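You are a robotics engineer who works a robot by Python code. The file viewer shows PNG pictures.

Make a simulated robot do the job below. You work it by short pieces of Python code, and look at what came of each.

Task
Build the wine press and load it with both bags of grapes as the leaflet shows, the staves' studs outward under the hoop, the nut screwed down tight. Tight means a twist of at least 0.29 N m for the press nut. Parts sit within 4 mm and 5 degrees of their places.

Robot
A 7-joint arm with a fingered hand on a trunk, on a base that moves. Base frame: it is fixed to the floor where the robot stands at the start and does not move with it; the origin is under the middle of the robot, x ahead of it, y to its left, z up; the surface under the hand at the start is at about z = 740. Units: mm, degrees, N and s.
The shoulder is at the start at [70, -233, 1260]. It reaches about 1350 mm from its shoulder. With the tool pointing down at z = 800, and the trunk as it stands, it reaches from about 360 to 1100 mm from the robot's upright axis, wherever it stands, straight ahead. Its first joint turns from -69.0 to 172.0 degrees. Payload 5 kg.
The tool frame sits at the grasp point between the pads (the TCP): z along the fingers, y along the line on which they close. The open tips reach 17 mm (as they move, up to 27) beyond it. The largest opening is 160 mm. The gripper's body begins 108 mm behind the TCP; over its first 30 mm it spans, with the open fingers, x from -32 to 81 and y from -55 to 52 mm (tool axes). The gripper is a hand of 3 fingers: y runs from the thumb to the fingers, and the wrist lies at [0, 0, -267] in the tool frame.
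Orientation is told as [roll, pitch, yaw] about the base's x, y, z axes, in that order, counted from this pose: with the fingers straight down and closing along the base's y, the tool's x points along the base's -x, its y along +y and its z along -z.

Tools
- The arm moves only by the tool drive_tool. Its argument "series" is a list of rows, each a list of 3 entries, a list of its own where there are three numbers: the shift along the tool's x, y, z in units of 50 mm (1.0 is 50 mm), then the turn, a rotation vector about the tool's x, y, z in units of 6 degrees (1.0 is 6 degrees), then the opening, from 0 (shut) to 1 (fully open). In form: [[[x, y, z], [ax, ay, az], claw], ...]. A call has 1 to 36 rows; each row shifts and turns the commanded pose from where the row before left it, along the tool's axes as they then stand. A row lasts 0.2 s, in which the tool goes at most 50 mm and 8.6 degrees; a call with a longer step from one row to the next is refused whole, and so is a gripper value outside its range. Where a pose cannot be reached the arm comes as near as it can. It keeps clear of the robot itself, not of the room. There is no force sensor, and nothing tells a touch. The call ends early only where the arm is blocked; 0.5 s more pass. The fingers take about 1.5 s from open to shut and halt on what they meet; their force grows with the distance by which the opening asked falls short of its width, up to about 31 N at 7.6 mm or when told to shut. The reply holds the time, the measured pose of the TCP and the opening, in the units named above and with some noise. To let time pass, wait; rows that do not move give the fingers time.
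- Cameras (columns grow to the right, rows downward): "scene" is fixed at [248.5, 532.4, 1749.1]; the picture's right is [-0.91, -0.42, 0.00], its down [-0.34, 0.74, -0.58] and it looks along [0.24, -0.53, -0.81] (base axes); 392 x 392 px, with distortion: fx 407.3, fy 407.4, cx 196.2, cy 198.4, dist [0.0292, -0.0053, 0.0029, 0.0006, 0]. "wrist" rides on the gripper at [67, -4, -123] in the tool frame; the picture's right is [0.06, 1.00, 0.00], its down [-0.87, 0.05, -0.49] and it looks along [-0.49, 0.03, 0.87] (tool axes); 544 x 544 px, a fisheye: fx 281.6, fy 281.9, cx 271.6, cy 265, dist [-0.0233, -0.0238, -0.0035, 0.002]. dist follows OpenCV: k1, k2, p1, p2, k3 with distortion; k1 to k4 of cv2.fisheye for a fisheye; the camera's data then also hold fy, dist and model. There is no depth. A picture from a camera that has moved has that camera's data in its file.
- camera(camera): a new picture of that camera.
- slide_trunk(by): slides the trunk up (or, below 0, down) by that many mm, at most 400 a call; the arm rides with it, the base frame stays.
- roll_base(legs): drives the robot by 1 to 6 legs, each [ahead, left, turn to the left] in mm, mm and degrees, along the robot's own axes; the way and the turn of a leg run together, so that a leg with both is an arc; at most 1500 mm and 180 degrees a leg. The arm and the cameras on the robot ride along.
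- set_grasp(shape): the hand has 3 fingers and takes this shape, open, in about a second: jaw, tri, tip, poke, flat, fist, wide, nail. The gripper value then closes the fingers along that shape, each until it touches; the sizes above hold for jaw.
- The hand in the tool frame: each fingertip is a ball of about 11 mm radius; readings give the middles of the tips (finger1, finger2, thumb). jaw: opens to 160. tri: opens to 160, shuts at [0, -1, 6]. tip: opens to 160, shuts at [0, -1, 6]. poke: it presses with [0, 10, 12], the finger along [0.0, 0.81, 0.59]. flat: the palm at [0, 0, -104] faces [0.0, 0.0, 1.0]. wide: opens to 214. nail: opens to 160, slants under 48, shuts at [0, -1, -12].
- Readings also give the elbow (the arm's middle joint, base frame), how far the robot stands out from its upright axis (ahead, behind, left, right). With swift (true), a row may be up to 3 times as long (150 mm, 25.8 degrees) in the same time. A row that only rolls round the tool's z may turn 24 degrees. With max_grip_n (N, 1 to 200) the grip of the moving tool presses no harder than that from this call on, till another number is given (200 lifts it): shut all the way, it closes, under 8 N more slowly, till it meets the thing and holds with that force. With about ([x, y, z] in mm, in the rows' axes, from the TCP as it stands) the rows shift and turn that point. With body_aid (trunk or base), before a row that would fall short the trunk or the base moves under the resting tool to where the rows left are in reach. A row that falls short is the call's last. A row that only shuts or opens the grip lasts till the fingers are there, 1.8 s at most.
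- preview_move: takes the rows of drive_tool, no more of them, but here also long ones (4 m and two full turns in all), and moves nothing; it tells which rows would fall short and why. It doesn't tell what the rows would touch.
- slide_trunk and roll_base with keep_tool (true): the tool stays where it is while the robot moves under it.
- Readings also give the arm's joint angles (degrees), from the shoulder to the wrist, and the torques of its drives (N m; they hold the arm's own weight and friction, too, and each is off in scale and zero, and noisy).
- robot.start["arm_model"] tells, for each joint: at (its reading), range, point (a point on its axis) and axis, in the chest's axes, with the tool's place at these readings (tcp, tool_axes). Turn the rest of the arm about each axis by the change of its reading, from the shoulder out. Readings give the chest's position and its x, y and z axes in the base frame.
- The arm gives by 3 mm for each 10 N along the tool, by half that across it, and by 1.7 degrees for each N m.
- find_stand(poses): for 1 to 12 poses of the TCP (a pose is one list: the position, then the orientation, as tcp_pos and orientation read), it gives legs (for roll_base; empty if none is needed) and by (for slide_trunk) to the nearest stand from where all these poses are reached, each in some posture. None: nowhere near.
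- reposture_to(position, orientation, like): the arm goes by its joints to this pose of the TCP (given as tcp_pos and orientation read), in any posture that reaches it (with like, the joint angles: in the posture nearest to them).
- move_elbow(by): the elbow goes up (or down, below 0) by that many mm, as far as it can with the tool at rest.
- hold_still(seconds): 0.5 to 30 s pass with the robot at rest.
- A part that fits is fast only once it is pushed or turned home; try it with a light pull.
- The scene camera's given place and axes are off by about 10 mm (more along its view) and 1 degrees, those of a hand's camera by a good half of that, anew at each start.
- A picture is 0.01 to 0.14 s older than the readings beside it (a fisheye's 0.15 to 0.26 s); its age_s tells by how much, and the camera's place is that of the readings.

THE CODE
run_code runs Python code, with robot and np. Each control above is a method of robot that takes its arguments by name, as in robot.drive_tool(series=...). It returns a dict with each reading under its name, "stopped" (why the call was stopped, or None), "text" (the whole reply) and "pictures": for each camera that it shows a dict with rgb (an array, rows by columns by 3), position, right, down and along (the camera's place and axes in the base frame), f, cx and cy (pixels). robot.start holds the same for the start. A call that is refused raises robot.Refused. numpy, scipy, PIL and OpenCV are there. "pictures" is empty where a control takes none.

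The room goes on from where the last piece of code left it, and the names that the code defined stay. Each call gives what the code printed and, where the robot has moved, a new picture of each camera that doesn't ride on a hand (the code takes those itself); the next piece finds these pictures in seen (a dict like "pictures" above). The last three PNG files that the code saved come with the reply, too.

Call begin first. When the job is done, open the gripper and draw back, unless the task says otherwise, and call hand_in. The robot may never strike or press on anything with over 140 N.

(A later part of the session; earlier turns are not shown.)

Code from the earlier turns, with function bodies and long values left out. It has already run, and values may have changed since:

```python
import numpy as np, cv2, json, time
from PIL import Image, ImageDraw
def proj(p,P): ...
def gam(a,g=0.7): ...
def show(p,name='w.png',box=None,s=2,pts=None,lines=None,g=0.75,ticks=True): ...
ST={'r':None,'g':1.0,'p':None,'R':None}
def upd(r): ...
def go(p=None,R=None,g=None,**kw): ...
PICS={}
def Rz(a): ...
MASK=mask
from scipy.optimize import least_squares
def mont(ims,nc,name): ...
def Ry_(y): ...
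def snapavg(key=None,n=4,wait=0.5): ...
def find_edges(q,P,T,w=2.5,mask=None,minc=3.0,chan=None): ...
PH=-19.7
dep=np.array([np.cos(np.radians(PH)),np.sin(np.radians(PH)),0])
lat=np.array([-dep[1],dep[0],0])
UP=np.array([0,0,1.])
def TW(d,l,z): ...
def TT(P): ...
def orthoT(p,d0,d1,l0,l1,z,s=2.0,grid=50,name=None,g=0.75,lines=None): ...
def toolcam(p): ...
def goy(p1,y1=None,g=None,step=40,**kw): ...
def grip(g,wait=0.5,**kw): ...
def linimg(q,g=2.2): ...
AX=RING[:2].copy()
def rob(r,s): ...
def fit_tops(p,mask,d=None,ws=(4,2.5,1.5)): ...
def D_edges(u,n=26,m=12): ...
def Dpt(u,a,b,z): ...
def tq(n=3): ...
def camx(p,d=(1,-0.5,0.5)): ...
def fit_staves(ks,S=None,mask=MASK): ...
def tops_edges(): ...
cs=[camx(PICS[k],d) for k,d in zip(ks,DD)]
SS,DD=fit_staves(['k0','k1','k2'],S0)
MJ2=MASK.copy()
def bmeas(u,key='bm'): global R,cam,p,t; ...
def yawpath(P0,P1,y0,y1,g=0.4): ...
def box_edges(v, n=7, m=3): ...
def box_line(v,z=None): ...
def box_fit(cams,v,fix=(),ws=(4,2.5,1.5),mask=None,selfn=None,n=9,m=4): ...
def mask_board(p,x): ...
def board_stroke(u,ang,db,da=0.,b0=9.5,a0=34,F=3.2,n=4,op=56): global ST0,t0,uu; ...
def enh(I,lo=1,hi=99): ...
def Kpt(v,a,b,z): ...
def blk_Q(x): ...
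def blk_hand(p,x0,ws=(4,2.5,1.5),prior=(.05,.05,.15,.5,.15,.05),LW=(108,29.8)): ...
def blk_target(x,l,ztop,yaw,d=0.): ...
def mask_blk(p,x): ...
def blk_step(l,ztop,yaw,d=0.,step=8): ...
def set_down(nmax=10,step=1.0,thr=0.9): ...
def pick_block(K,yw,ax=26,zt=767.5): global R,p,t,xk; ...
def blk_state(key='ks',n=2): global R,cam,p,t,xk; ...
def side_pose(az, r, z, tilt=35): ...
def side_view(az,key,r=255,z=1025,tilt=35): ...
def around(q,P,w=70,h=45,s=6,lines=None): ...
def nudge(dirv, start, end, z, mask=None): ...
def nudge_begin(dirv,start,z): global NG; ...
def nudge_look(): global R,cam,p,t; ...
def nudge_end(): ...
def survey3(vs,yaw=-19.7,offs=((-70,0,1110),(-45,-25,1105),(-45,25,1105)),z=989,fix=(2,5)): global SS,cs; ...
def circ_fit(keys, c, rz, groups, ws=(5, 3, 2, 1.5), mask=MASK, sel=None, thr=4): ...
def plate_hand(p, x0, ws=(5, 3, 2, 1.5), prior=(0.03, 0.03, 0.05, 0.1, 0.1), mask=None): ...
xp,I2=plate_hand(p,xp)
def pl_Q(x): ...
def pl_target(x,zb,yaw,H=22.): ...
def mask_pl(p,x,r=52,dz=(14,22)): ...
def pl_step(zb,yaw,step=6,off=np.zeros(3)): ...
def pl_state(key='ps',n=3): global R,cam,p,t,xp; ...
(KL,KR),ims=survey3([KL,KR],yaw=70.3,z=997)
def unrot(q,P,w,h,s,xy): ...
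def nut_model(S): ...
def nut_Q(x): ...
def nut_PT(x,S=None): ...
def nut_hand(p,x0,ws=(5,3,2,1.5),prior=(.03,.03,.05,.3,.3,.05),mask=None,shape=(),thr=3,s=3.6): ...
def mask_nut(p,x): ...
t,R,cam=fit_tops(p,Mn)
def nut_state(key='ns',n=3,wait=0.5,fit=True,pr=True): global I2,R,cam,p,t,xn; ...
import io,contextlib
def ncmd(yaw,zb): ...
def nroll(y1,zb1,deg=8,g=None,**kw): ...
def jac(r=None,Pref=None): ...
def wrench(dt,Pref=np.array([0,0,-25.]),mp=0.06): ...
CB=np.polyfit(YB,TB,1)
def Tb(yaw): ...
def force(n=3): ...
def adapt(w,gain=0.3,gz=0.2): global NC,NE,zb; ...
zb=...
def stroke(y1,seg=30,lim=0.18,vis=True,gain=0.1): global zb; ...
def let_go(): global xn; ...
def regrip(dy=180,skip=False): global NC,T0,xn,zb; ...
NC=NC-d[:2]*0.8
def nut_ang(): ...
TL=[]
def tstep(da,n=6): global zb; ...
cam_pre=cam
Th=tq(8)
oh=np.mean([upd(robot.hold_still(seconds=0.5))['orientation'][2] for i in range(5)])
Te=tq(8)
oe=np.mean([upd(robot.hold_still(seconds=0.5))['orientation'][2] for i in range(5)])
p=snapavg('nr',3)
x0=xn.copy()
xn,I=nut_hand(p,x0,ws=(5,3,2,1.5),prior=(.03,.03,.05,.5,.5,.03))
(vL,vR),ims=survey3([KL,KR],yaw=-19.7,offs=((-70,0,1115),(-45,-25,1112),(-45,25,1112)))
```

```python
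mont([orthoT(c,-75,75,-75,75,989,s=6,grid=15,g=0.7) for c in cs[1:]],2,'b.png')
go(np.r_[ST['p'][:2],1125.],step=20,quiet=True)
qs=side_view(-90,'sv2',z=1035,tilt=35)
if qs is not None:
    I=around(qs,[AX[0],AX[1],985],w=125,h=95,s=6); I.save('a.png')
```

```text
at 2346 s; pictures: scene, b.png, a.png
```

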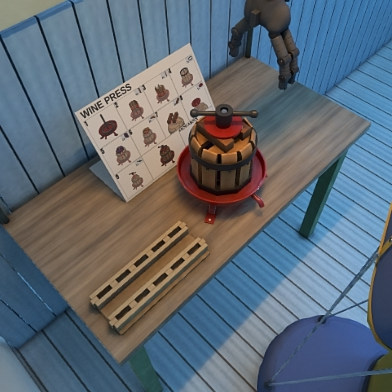

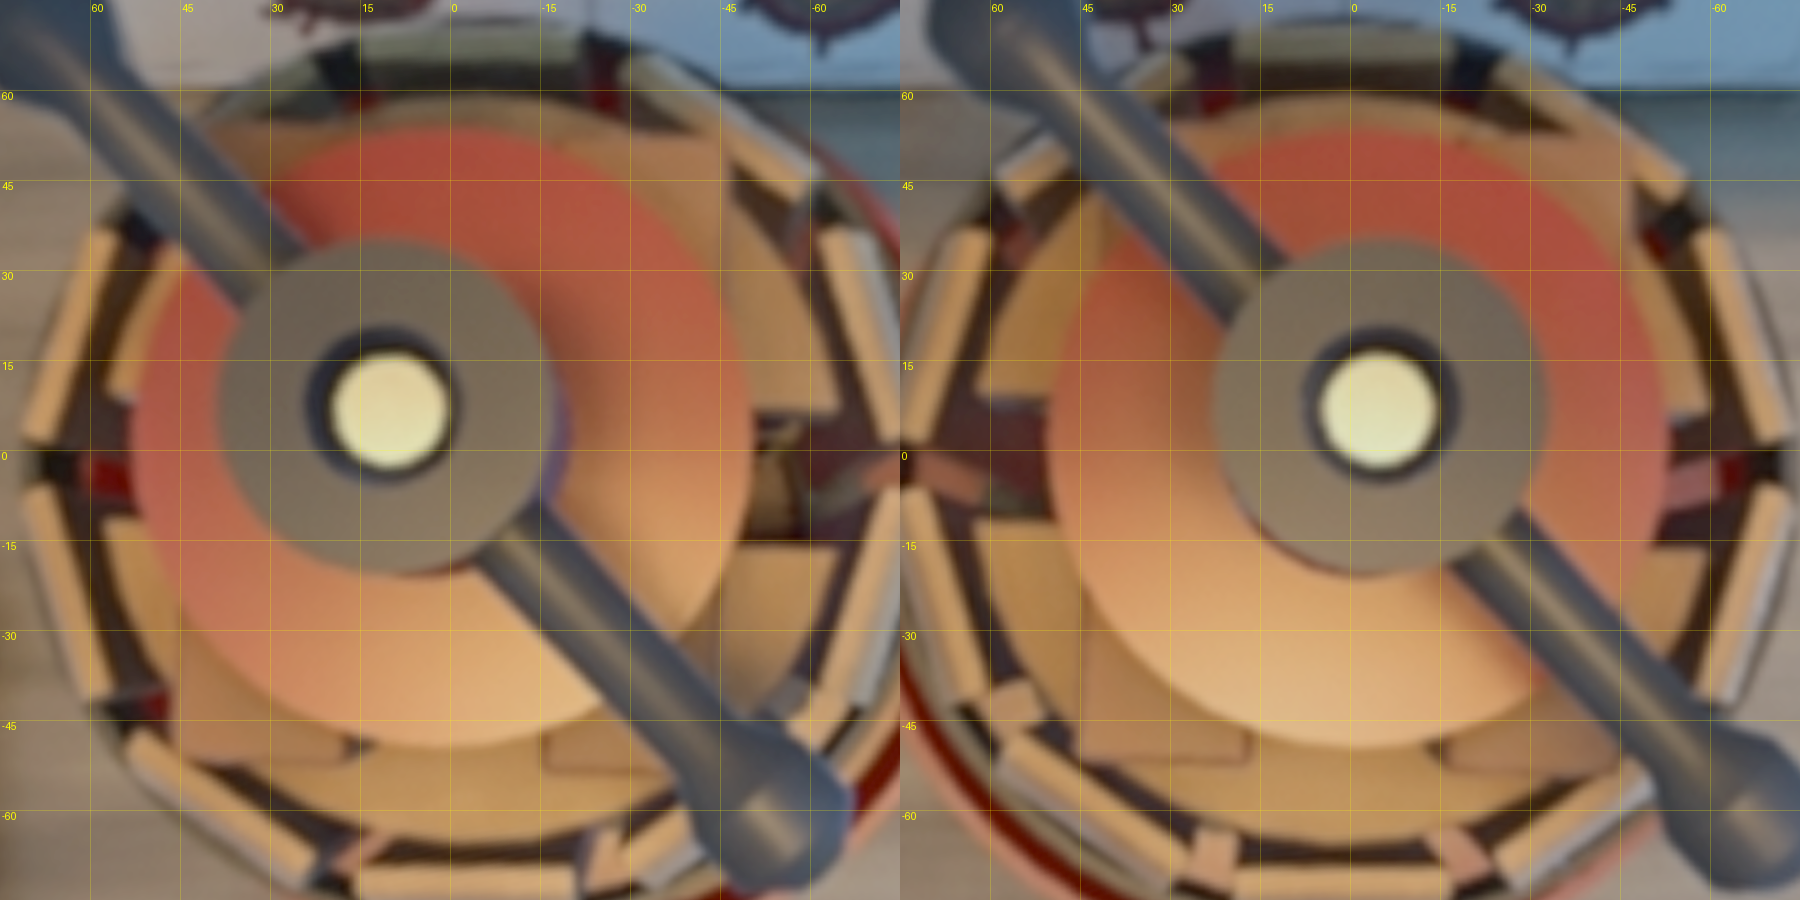

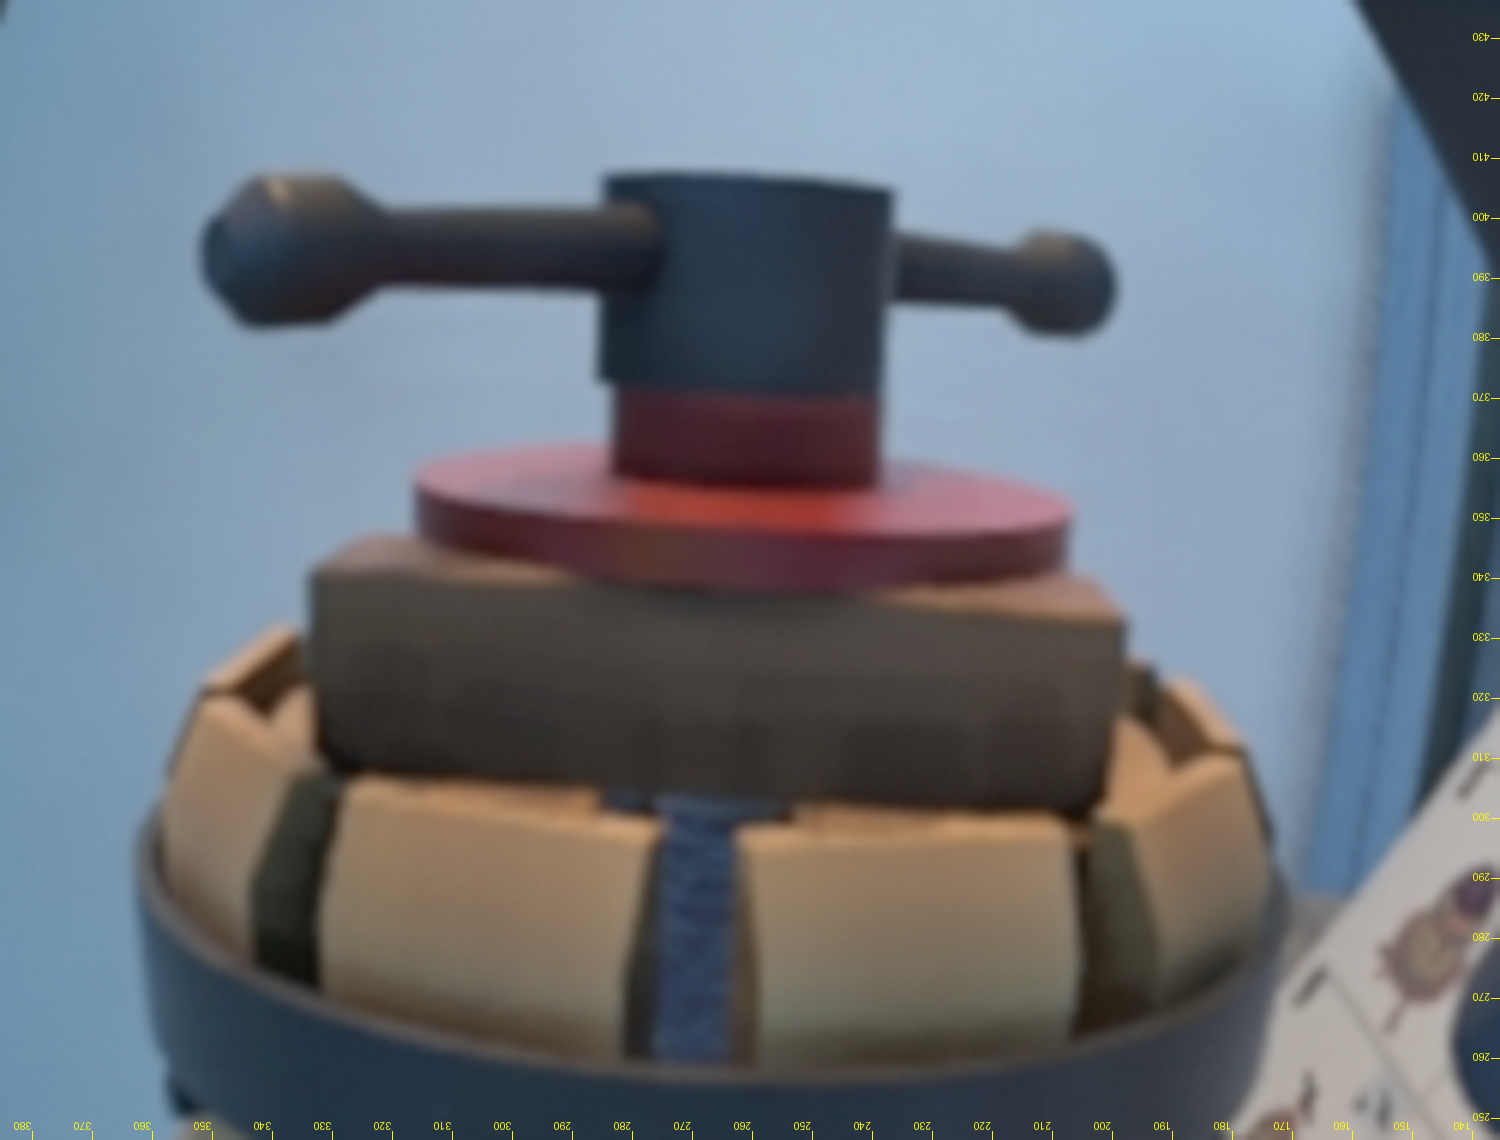

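```python
q1=camx(PICS['sv1'],(0,0,0)); q2=camx(PICS['sv2'],(0,0,0))
print(q1['position'],q2['position'])
def vplane(q,d0,d1,z0,z1,l=0,s=10):
    ds=np.arange(d0,d1,1/s); zs=np.arange(z1,z0,-1/s); Z,D=np.meshgrid(zs,ds,indexing='ij')
    P=TW(0,l,0)+D.reshape(-1,1)*dep+Z.reshape(-1,1)*UP
    uv=proj(q,P).astype(np.float32).reshape(len(zs),len(ds),2)
    return cv2.remap(q['rgb'],uv[...,0],uv[...,1],cv2.INTER_CUBIC)
def shift(box,l,s=5):
    a=vplane(q1,*box,l=l,s=s).astype(np.float32).mean(2); b=vplane(q2,*box,l=l,s=s).astype(np.float32).mean(2)
    W=np.eye(2,3,dtype=np.float32); cc,W=cv2.findTransformECC(a,b,W,cv2.MOTION_TRANSLATION,(3,200,1e-6),None,5)
    return round(cc,3),(W[:,2]/s*[1,-1]).round(2)
print('plate L',shift((-58,-30,990,1004),0),'plate R',shift((30,58,990,1004),0))
print('block L',shift((-60,-40,978,992),-45),'block R',shift((40,60,978,992),-45))
print('stave L',shift((-75,-60,958,975),-5),'stave R',shift((60,75,958,975),-5),'stave front',shift((-25,25,960,972),-72))
ims=[Image.fromarray(gam(vplane(q,-45,45,985,1055),0.7)) for q in (q1,q2)]
for I in ims:
    d_=ImageDraw.Draw(I,'RGBA')
    for z in range(990,1055,5): d_.line([(0,(1055-z)*10),(60,(1055-z)*10)],fill=(255,255,0,255)); d_.text((62,(1055-z)*10-5),str(z),fill=(255,255,0,255))
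mont(ims,2,'a.png')
for q in (q1,q2):
    A_=vplane(q,-45,45,985,1055).astype(float).mean(2)
    for d0 in (-16,16):
        pr=A_[:,int((d0+45-2)*10):int((d0+45+2)*10)].mean(1); g=np.gradient(cv2.GaussianBlur(pr[:,None],(1,15),3)[:,0]); 
        from scipy.signal import find_peaks
        pk,_=find_peaks(np.abs(g),height=0.35); print(d0,[(round(1055-k/10,1),round(g[k],1)) for k in pk])
```

```text
[ 450.   -433.34 1029.92] [ 449.13 -434.63 1031.39]
plate L (0.987, array([-1.13,  0.44])) plate R (0.981, array([-0.83,  0.26]))
block L (0.936, array([-1.96,  1.41])) block R (0.921, array([-1.58,  0.45]))
stave L (0.98, array([-2.84, -0.69])) stave R (0.962, array([-1.63,  1.43])) stave front (0.98, array([-1.43,  0.7 ]))
-16 [(np.float64(1050.8), np.float64(-5.7)), (np.float64(1017.4), np.float64(4.9)), (np.float64(1010.8), np.float64(-3.6)), (np.float64(996.7), np.float64(2.6)), (np.float64(990.6), np.float64(-2.2))]
16 [(np.float64(1050.6), np.float64(-5.8)), (np.float64(1046.0), np.float64(2.8)), (np.float64(1043.1), np.float64(-1.6)), (np.float64(1040.4), np.float64(-0.7)), (np.float64(1017.9), np.float64(5.1)), (np.float64(1011.5), np.float64(-3.3)), (np.float64(1010.8), np.float64(-3.2)), (np.float64(996.6), np.float64(2.1)), (np.float64(990.9), np.float64(-1.9))]
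-16 [(np.float64(1045.5), np.float64(-5.7)), (np.float64(1039.8), np.float64(0.4)), (np.float64(1035.1), np.float64(-0.4)), (np.float64(1034.5), np.float64(-0.4)), (np.float64(996.8), np.float64(2.4)), (np.float64(990.9), np.float64(-1.4))]
16 [(np.float64(1044.8), np.float64(-5.4)), (np.float64(1012.4), np.float64(0.4)), (np.float64(996.9), np.float64(2.4)), (np.float64(990.9), np.float64(-2.3))]
at 2346 s; pictures: a.png
```

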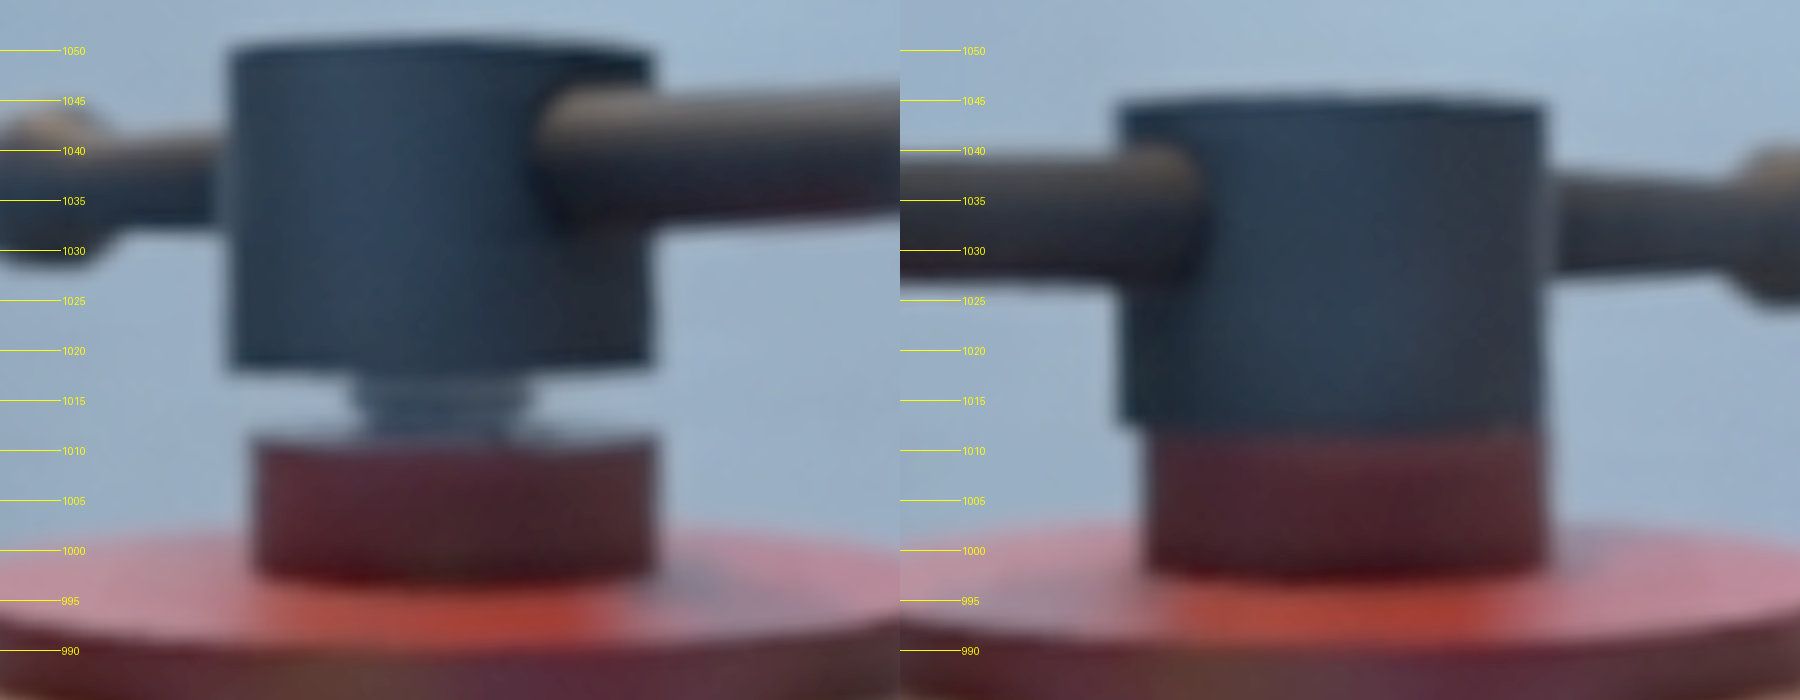

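```python
H=ST['p'].copy(); H[2]=1125; go(H,step=20,quiet=True)
goy(ncmd(17,1095),17,g=64/160,step=25,quiet=True)
go(ncmd(17,zb+36),step=12,quiet=True)
def nut_track(p,x0,span=(-8,-4,0,4),pri=(.03,.03,.05,.8,.8,.03)):
    best=None
    for da in span:
        x=np.array(x0,float); x[5]+=da
        with contextlib.redirect_stdout(io.StringIO()): y,I=nut_hand(p,x,ws=(4,2.5,1.5),prior=pri)
        q=toolcam(p); P,T,G=nut_PT(y); e,n,ok,g=find_edges(q,P,T,1.0,MASK,3,chan=linimg(p)); sc=np.sum(np.minimum(g,15)[ok&(G==3)])
        if best is None or sc>best[0]: best=(sc,y,I)
    return best[1],best[2]
p=snapavg('nr',3); xn,I=nut_track(p,[-1.3,3.3,28.5,0,0,-6]); print(xn); I.save('b.png')
d=ST['R']@np.r_[xn[0]+1.0,xn[1]-3.0,0]; print(d)
assert np.linalg.norm(d)<6 and abs(xn[2]-28)<4 and -10<xn[5]<-2
NC=NC-d[:2]*0.8
go(ncmd(17,zb),step=9,quiet=True)
p=snapavg('nr',3); xn,I=nut_track(p,np.r_[-1,3,xn[2]-36,0,0,xn[5]]); print(xn)
d=ST['R']@np.r_[xn[0]+1.0,xn[1]-3.0,0]; NC=NC-d[:2]*0.8; go(ncmd(17,zb),step=2,quiet=True)
T0=tq(8)-CB[0]*(ST['yaw']-235)
grip(40/160,0); grip(32/160,0.5); grip(22/160,0.5)
def tstep(da,n=6):
    global xn,p,t,R,cam,I2
    yw=ST['yaw']-da
    if da: nroll(yw,zb,deg=1.5)
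    w,dt=force(n); p=snapavg('ns',3); xn,I2=nut_track(p,xn,span=(-4,-2,0))
    with contextlib.redirect_stdout(io.StringIO()): t,R,cam=fit_tops(p,mask_nut(p,xn))
    a=nut_ang(); TL.append((yw,a,dt[6],w[5]))
    print('yaw',round(yw,1),'nut angle',round(a,1),'twist',dt[6].round(3),'F',w[:3].round(1),'xn',xn.round(1),'op',ST['r']['opening'])
    return dt[6]
tstep(0)
for i in range(4):
    if tstep(2)>0.5: break
I2.save('a.png')
```

```text
[-3.21  0.6  28.48 -0.11  0.1  -5.85]
[ 2.82 -1.65 -0.  ]
[-1.4   4.18 -6.16 -0.22  0.01 -5.89]
open 40.5 [[14.5, 30.6, 5.6], [-15.3, 30.1, 5.6], [0.2, -32.0, 4.7]] None
open 33.9 [[15.1, 26.7, 5.4], [-15.4, 27.6, 6.4], [0.1, -26.7, 4.2]] None
open 33.5 [[15.3, 26.2, 6.4], [-14.6, 26.9, 5.9], [0.1, -26.1, 4.5]] None
yaw 17 nut angle 23.3 twist -0.066 F [-1.9  1.1 -0.5] xn [-2.1  3.7 -7.6 -0.1 -0.  -6.1] op 33.5
yaw 15 nut angle 23.1 twist 0.176 F [-1.6  2.9 -2.4] xn [-2.1  3.6 -7.5 -0.1  0.  -7.3] op 33.6
yaw 13 nut angle 22.8 twist 0.286 F [-3.7  1.  -2.1] xn [-2.3  3.4 -7.5  0.  -0.2 -8.7] op 33.5
yaw 11 nut angle 22.7 twist 0.331 F [-1.8  2.8  0.3] xn [ -2.8   3.2  -7.5   0.1  -0.2 -10.4] op 33.4
yaw 9 nut angle 22.4 twist 0.385 F [-2.3  3.1 -2.4] xn [ -3.1   3.   -7.5   0.1  -0.2 -12.2] op 33.1
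at 2384 s; pictures: scene, b.png, a.png
```

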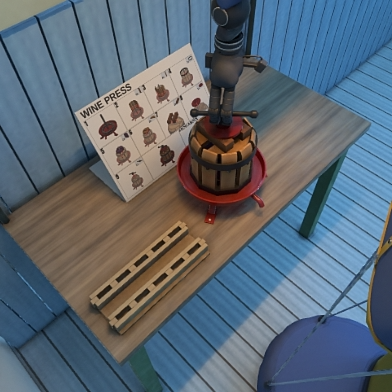

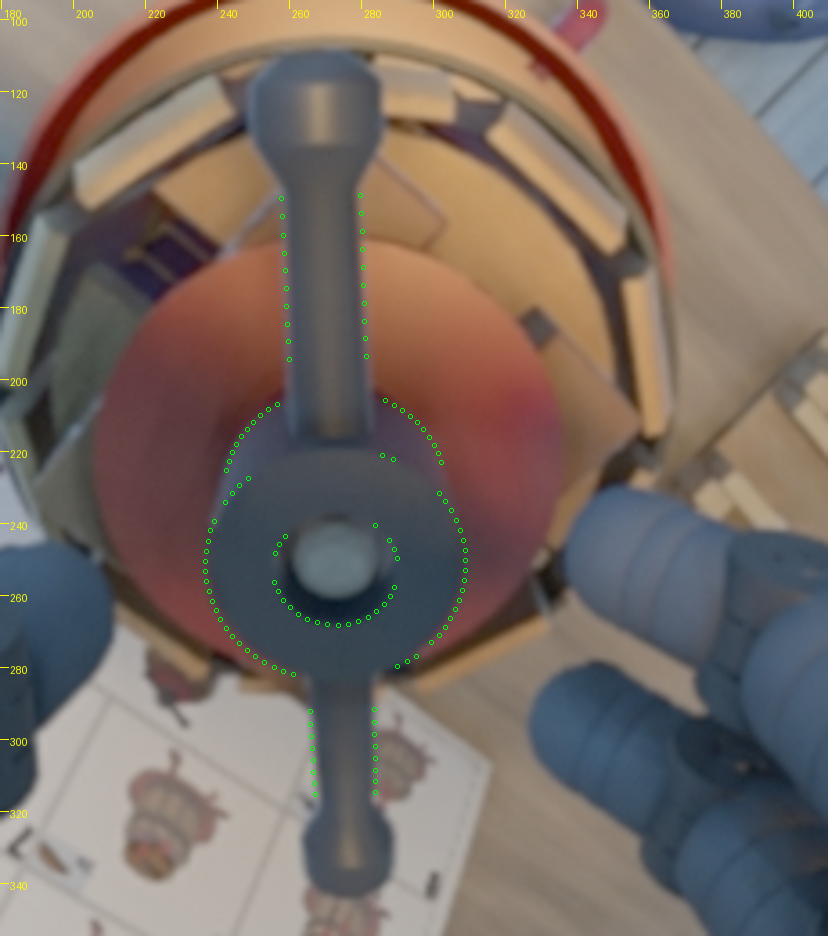

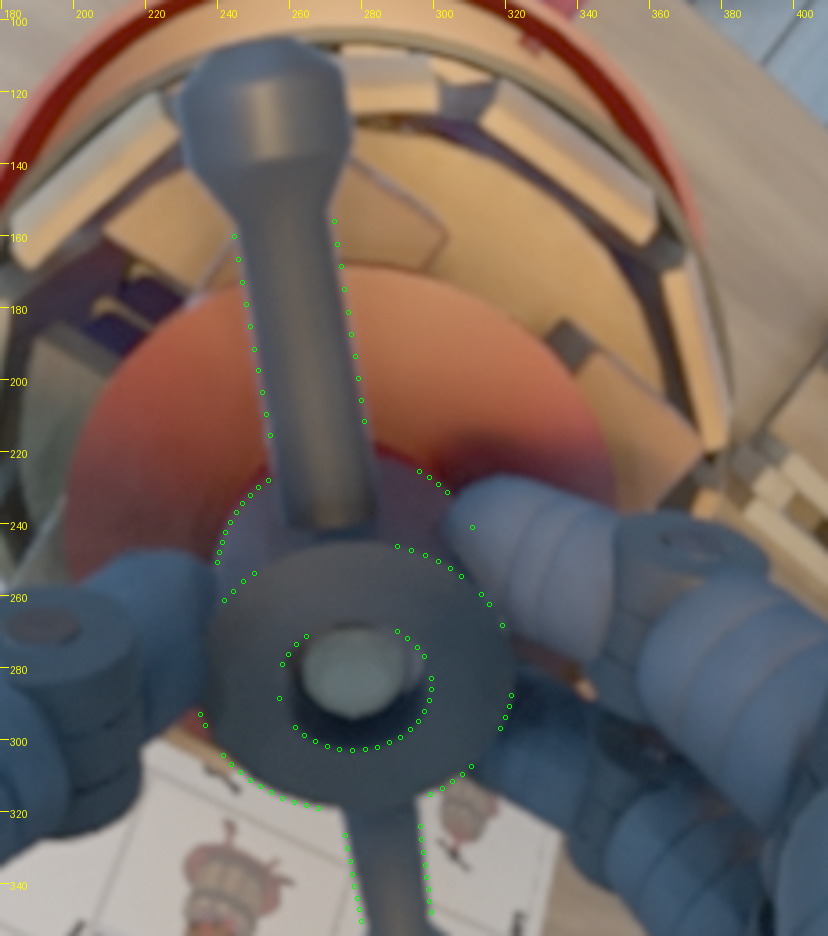

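```python
for i in range(10):
    if tstep(2)>0.53 or abs(xn[0])>8: break
I2.save('a.png')
```

```text
yaw 7 nut angle 22.1 twist 0.483 F [-5.1  3.  -3.1] xn [ -3.1   3.   -7.5   0.1  -0.1 -13.7] op 32.5
yaw 5 nut angle 21.3 twist 0.492 F [-5.4  3.  -0.4] xn [ -3.3   3.   -7.5   0.6  -0.  -14.6] op 32.5
yaw 3 nut angle 20.5 twist 0.532 F [-5.4  4.4 -0.7] xn [ -3.3   3.   -7.9   0.4  -0.1 -15.9] op 32.4
at 2396 s; pictures: scene, a.png
```

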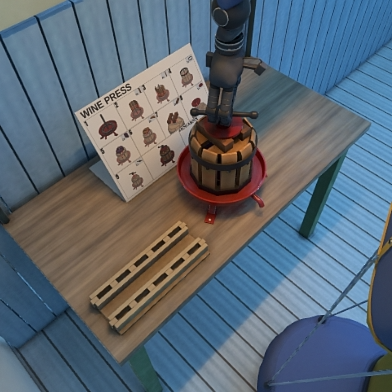

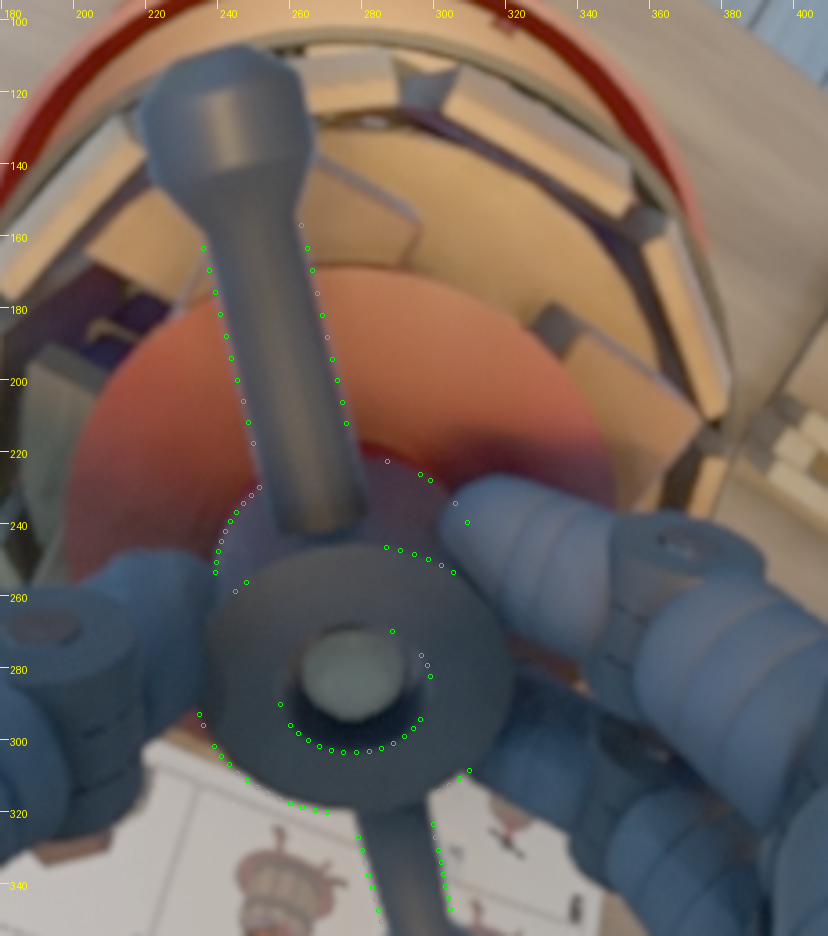

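```python
Th=tq(6)
grip(40/160,0.5); grip(64/160,0.5)
Te=tq(6); print('twist held - empty',(Th-Te)[6].round(3))
go(ncmd(ST['yaw'],zb+36),step=9,quiet=True)
upd(robot.hold_still(seconds=5))
p=snapavg('nr',3); xn,I=nut_track(p,xn+[0,0,36,0,0,0]); t,R,cam=fit_tops(p,mask_nut(p,xn)); print('nut angle',nut_ang())
go(np.r_[ST['p'][:2],1115.],step=15,quiet=True)
(vL,vR),ims=survey3([KL,KR],yaw=-19.7,offs=((-70,0,1115),(-45,-25,1112),(-45,25,1112)))
def bl(v): 
    v=np.array(v,float).copy(); return v
L0=[[[54,45,0],[54,16,0],[-54,16,0],[-54,45,0],[54,45,0]],[[54,-45,0],[54,-16,0],[-54,-16,0],[-54,-45,0],[54,-45,0]]]
mont([orthoT(c,-90,90,-90,90,989,s=5,grid=0,g=0.7,lines=L0) for c in cs[1:]],2,'b.png')
go(np.r_[ST['p'][:2],1125.],step=20,quiet=True)
qs=side_view(-90,'sv3',z=1035,tilt=35)
show(qs,None,box=(0,0,544,544),s=2).rotate(180).save('a.png')
```

```text
open 39.2 [[14.7, 27.6, 5.5], [-14.7, 31.4, 5.8], [0.4, -29.1, 4.0]] None
open 63.7 [[15.1, 43.5, 7.8], [-14.6, 42.4, 5.9], [-0.1, -43.4, 6.1]] None
twist held - empty 0.492
tops d [ 0.96 -0.61 -0.81] 52 0.14
nut angle 20.50628482993719
az [72, 36, 0, -36, -72, -108, -144, -180, 144, 108]
dr [-0.8 -1.1 -1.  -0.8 -0.6 -0.3 -0.5 -0.4 -0.2 -0.3]
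dt [ 0.5  0.3 -0.3 -0.6 -0.4 -0.2 -0.1 -0.1  0.5  0.3]
[[ 0.3  0.1 -1.5]
 [ 0.2  0.9 -1.5]
 [ 0.5 -0.1 -1.2]] 0.13
box [ -0.87  31.13 989.  ] th 0.18 L,W [112.51  29.  ] med 0.32 [16, 12, 12]
box [ -0.83 -31.18 989.  ] th -2.0 L,W [108.6   28.99] med 0.34 [13, 17, 12]
at 2430 s; pictures: scene, b.png, a.png
```

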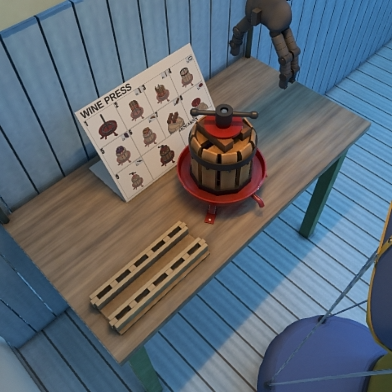

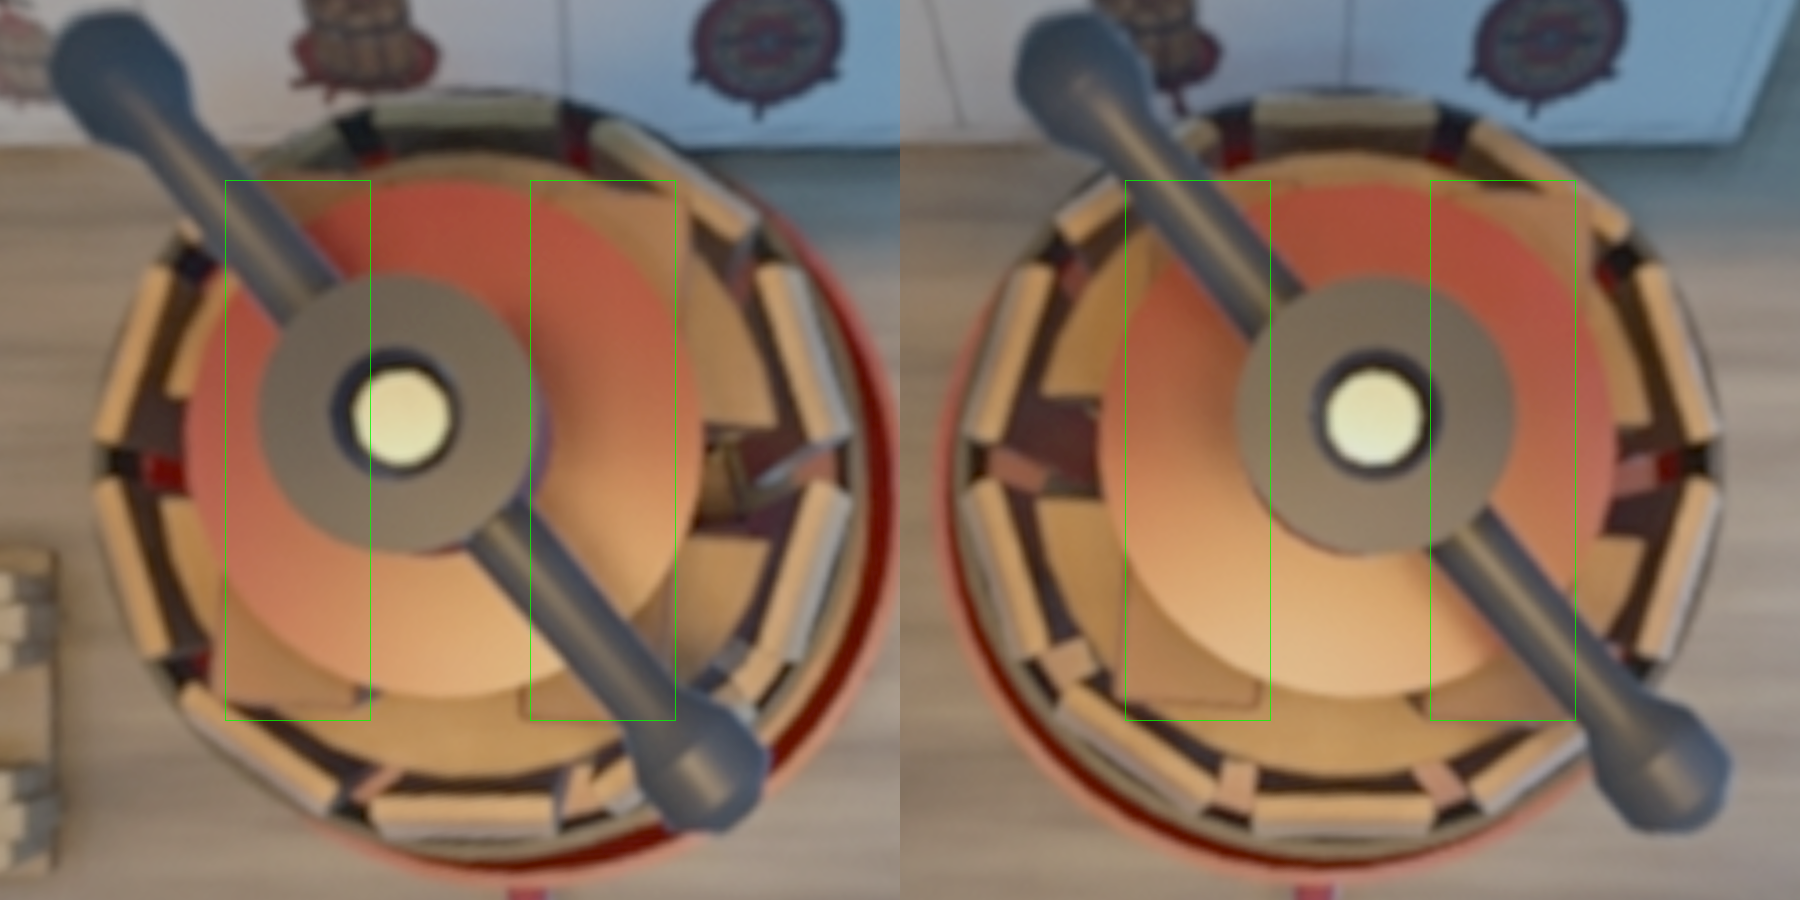

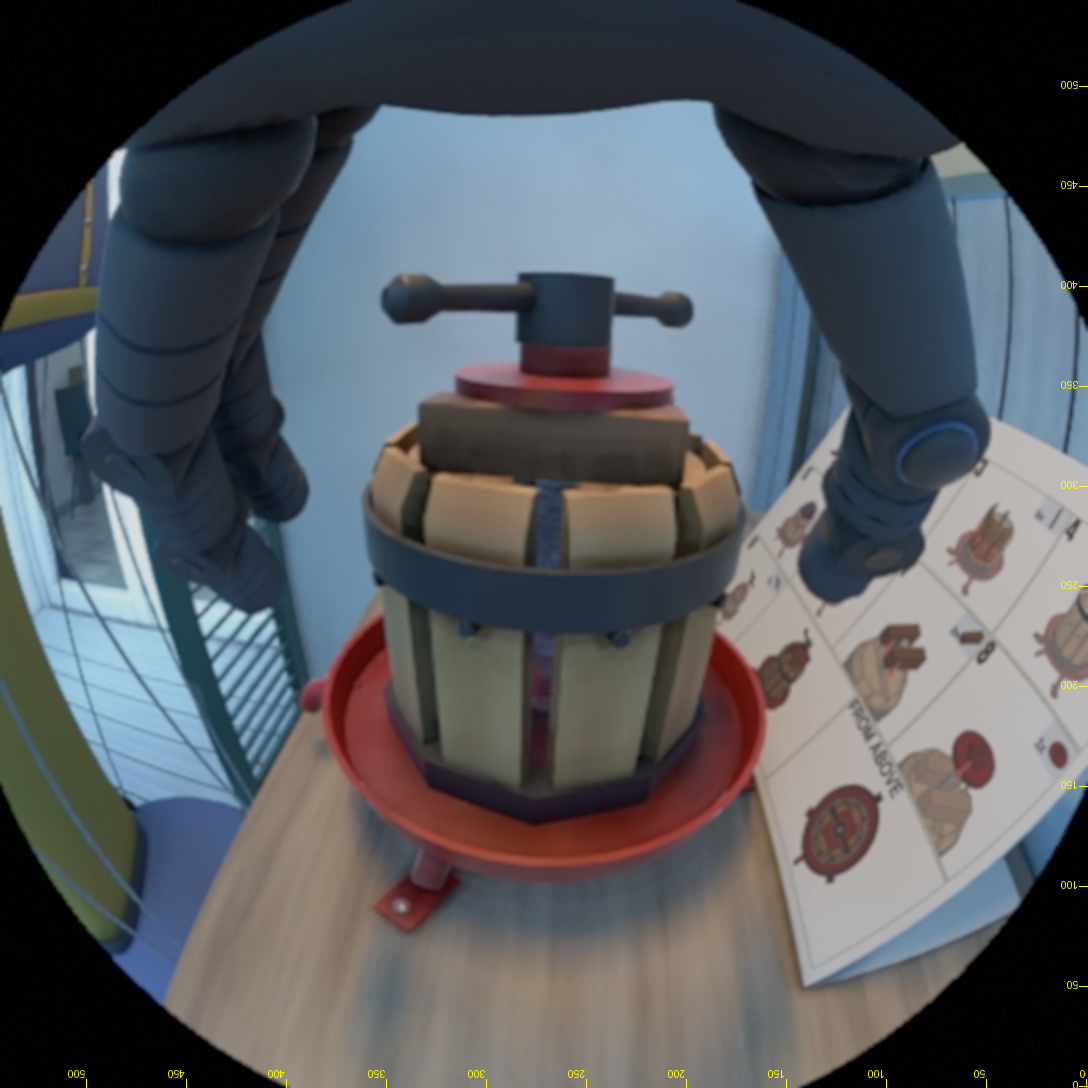

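```python
NANG=20.5
def vis_stack(q,P,blocks=None,pad=1.5):
    c=q['position']; ok=np.ones(len(P),bool); A0=np.array([AX[0],AX[1]])
    def at(z): s=(z-P[:,2])/(c[2]-P[:,2]); return (P+(c-P)*s[:,None])[:,:2]-A0
    for z in (989.5,998): ok&=np.linalg.norm(at(z)-np.array([1.,0]),axis=1)>49.5+pad
    for z in (1012,1028,1044): ok&=np.linalg.norm(at(z),axis=1)>22+pad
    X=at(1033)@Rz(NANG)[:2,:2]; ok&=~((np.abs(X[:,0])<88)&(np.abs(X[:,1])<np.where(np.abs(X[:,0])>60,11,7.5)+pad))
    for v in (blocks or []):
        for z in (961,975,989):
            X=(at(z)+A0-v[:2])@Rz(v[3])[:2,:2]; ok&=~((np.abs(X[:,0])<54+pad)&(np.abs(X[:,1])<14.5+pad))
    return ok
def rigid_fit(cams,P0,T0_,sel,th0=0,rng=6,chanf=None,thr=3,tp=0.6,mask=None,name=''):
    A0=np.array([AX[0],AX[1],0]); Ls=[(chanf or linimg)(q) for q in cams]; mask=MJ2 if mask is None else mask
    def PT(x): Q=Rz(x[2]); return A0+(P0-A0)@Q.T+[x[0],x[1],0],T0_@Q.T
    sc=[]; ths=np.arange(th0-rng,th0+rng+.1,0.5)
    for th in ths:
        P,T=PT([0,0,th]); s_=0
        for q,L in zip(cams,Ls):
            e,n,ok,g=find_edges(q,P,T,1.0,mask,thr,chan=L); s_+=np.minimum(g,12)[ok&sel(q,P)].sum()
        sc.append(s_)
    x=np.array([0,0,ths[int(np.argmax(sc))]])
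    for w in (2,1.5,1.2):
        P,T=PT(x); E=[]
        for q,L in zip(cams,Ls):
            e,n,ok,g=find_edges(q,P,T,w,mask,thr,chan=L); E.append((e,n,ok&sel(q,P)))
        s=least_squares(lambda y:np.r_[np.concatenate([rob(np.sum((proj(q,PT(y)[0])-e)*n,1)[ok],.5) for q,(e,n,ok) in zip(cams,E)]),y[:2]*tp],x); x=s.x
    print(name,'rot',x[2].round(2),'shift d,l',(x[:2]@np.c_[dep[:2],lat[:2]]).round(2),'n',[int(e[2].sum()) for e in E],'med',np.median(np.abs(s.fun)).round(2))
    return x,PT(x)[0],E
def views(yaw=-19.7,offs=((-72,0,1112),(-32,0,1112),(-112,0,1112),(-72,-40,1112),(-72,40,1112))):
    ks=[]
    for i,(x,y,zz) in enumerate(offs):
        P=np.array([AX[0],AX[1],0])+Ry_(yaw)@[x,y,0]; P[2]=zz
        goy(P,yaw,g=0.9,quiet=True); snapavg(f'k{i}',4,wait=0.8); ks.append(f'k{i}')
    S_,DD=fit_staves(ks,SS); return [camx(PICS[k],d) for k,d in zip(ks,DD)]
def stack_meas(cs,pic=True):
    out={}; blocks=[]; pts=[]
    for nm,l_ in (('left block',30.5),('right block',-30.5)):
        v=np.r_[TW(0,l_,989),PH,106.5,29.]; P,T=box_edges(v,30,9)
        x,Pf,E=rigid_fit(cs,P,T,lambda q,P:vis_stack(q,P),th0=-1,name=nm); out[nm]=x; pts.append((Pf,E))
        blocks.append(np.r_[np.array(AX[:2])+(Rz(x[2])@(v[:3]-[AX[0],AX[1],0]))[:2]+x[:2],989,PH+x[2]])
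    for nm,th in (('far board',PH),('near board',PH+180)):
        u=np.array([AX[0],AX[1],960.7,th,69.0,12.3]); P,T=D_edges(u,40,2)
        b_=np.r_[np.linspace(48,65,12),-np.linspace(48,65,12)]; P=np.r_[P,np.array([Dpt(u,12.3,k,960.7) for k in b_])]; T=np.r_[T,np.tile(Rz(th)@[0,1.,0],(len(b_),1))]
        x,Pf,E=rigid_fit(cs,P,T,lambda q,P:vis_stack(q,P,blocks),th0=-1,name=nm,tp=0.3); out[nm]=x; pts.append((Pf,E))
    if pic:
        ims=[]
        for i,q in enumerate(cs):
            u=proj(q,np.array([[AX[0],AX[1],975.]]))[0]
            ims.append(show(q,None,box=(int(u[0]-90),int(u[1]-90),int(u[0]+90),int(u[1]+90)),s=3.6,pts=np.concatenate([Pf[E[i][2]] for Pf,E in pts]),g=0.7,ticks=False))
        mont(ims,3,'a.png')
    return out
H=ST['p'].copy(); H[2]=1125; go(H,step=20,quiet=True)
cs=views(); o=stack_meas(cs)
```

```text
az [72, 36, 0, -36, -72, -108, -144, -180, 144, 108]
dr [-0.7 -1.  -0.9 -0.8 -0.5 -0.4 -0.6 -0.3 -0.2 -0.3]
dt [ 0.4  0.2 -0.3 -0.5 -0.3 -0.1 -0.4 -0.2  0.4  0.3]
[[ 0.2 -0.5 -2. ]
 [ 0.1 -0.1 -0.9]
 [-1.3 -0.2 -0.8]
 [-0.3  0.9 -1.4]
 [-0.7 -0.3 -1.4]] 0.12
left block rot -4.46 shift d,l [-0.58 -1.11] n [18, 13, 23, 17, 16] med 0.31
right block rot -3.94 shift d,l [ 0.14 -0.12] n [16, 20, 16, 18, 19] med 0.36
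far board rot -2.91 shift d,l [-0.43  0.  ] n [37, 30, 41, 36, 38] med 0.2
near board rot -4.03 shift d,l [-0.78 -0.38] n [39, 44, 33, 39, 36] med 0.23
at 2443 s; pictures: scene, a.png
```

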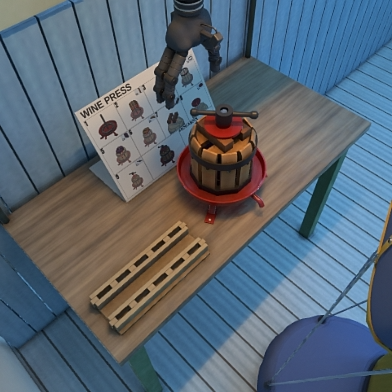

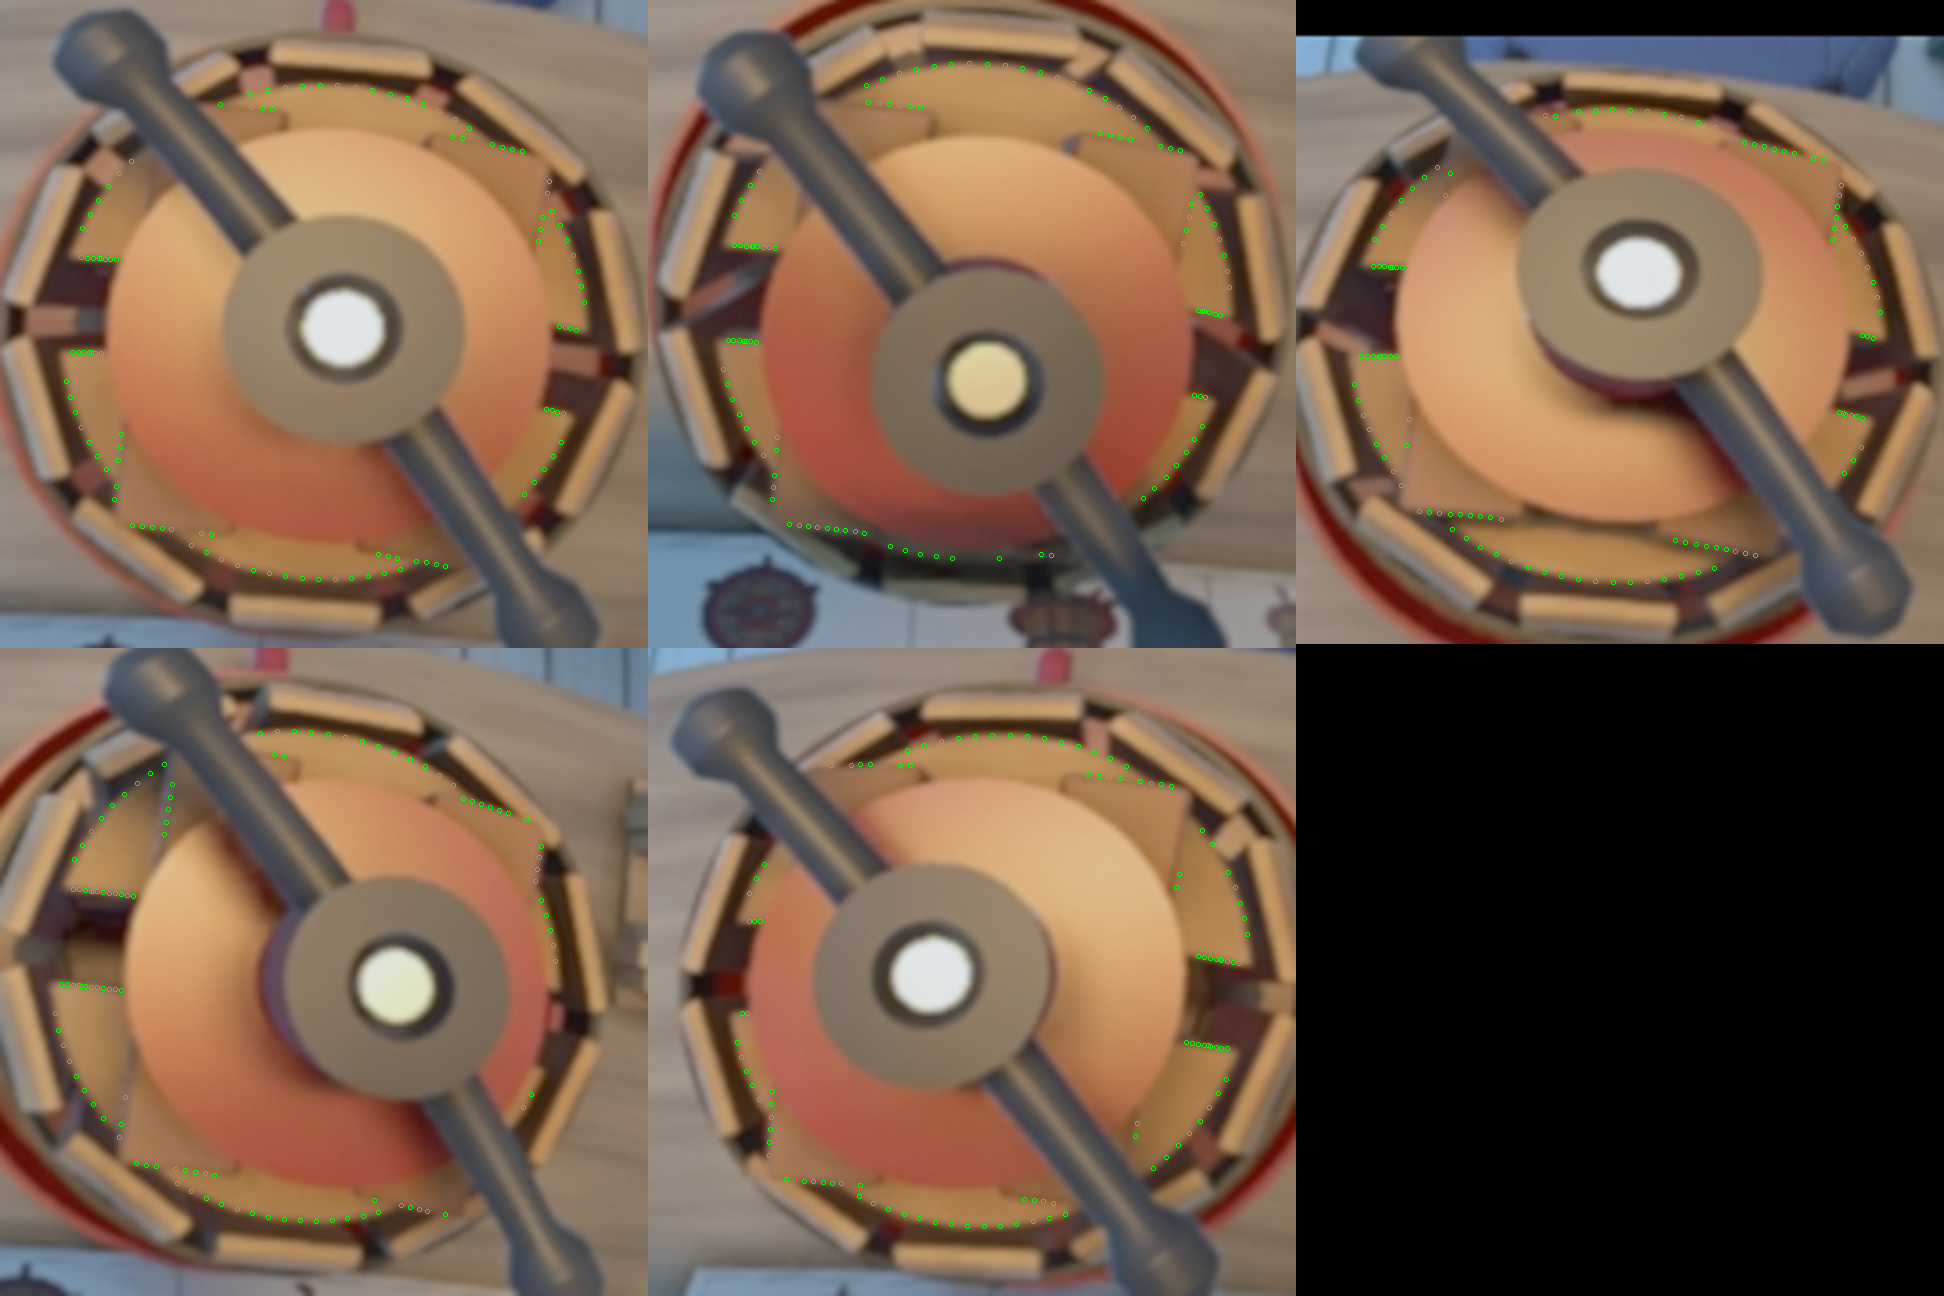

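```python
PC=TW(1.0,0,0)
def rim_cmd(yaw,z,dP): return PC+UP*z-Ry_(yaw)@np.array([1.0,2.0,0])-dP
def rim_look(key='rl',n=3):
    global p,t,R,cam
    p=snapavg(key,n)
    with contextlib.redirect_stdout(io.StringIO()): t,R,cam=fit_tops(p,MR)
    print('t',TT(t).round(1),'t-cmd',(t-ST['p']).round(1),'op',ST['r']['opening'])
MR=MJ2.copy()
dP=np.array([2,-3,-4.])
goy(rim_cmd(-23,1080,dP),-23,g=128/160,step=20,quiet=True); rim_look(); dP=t-ST['p']
go(rim_cmd(-23,1030,dP),step=10,quiet=True); rim_look(); dP=t-ST['p']
tips=[t+R@np.array(f_) for f_ in ST['r']['fingertips']]; print([TT(q).round(0) for q in tips])
pm=dict(cam); pm['rgb']=(cam['rgb']*(0.5+0.5*(MR>0))[...,None]).astype(np.uint8)
mont([show(cam,None,box=(0,0,544,544),s=1.72,pts=tops_edges()[0]),show(pm,None,box=(0,0,544,544),s=1.72)],2,'a.png')
```

```text
t [   3.2   -5.2 1078.9] t-cmd [ 2.2 -6.4 -5.1] op 126.5
t [   0.9   -1.5 1030.3] t-cmd [ 1.4 -5.6 -4.8] op 126.5
[array([ -10.,   72., 1024.]), array([  20.,   71., 1023.]), array([  -3.,  -77., 1026.])]
at 2447 s; pictures: scene, a.png
```

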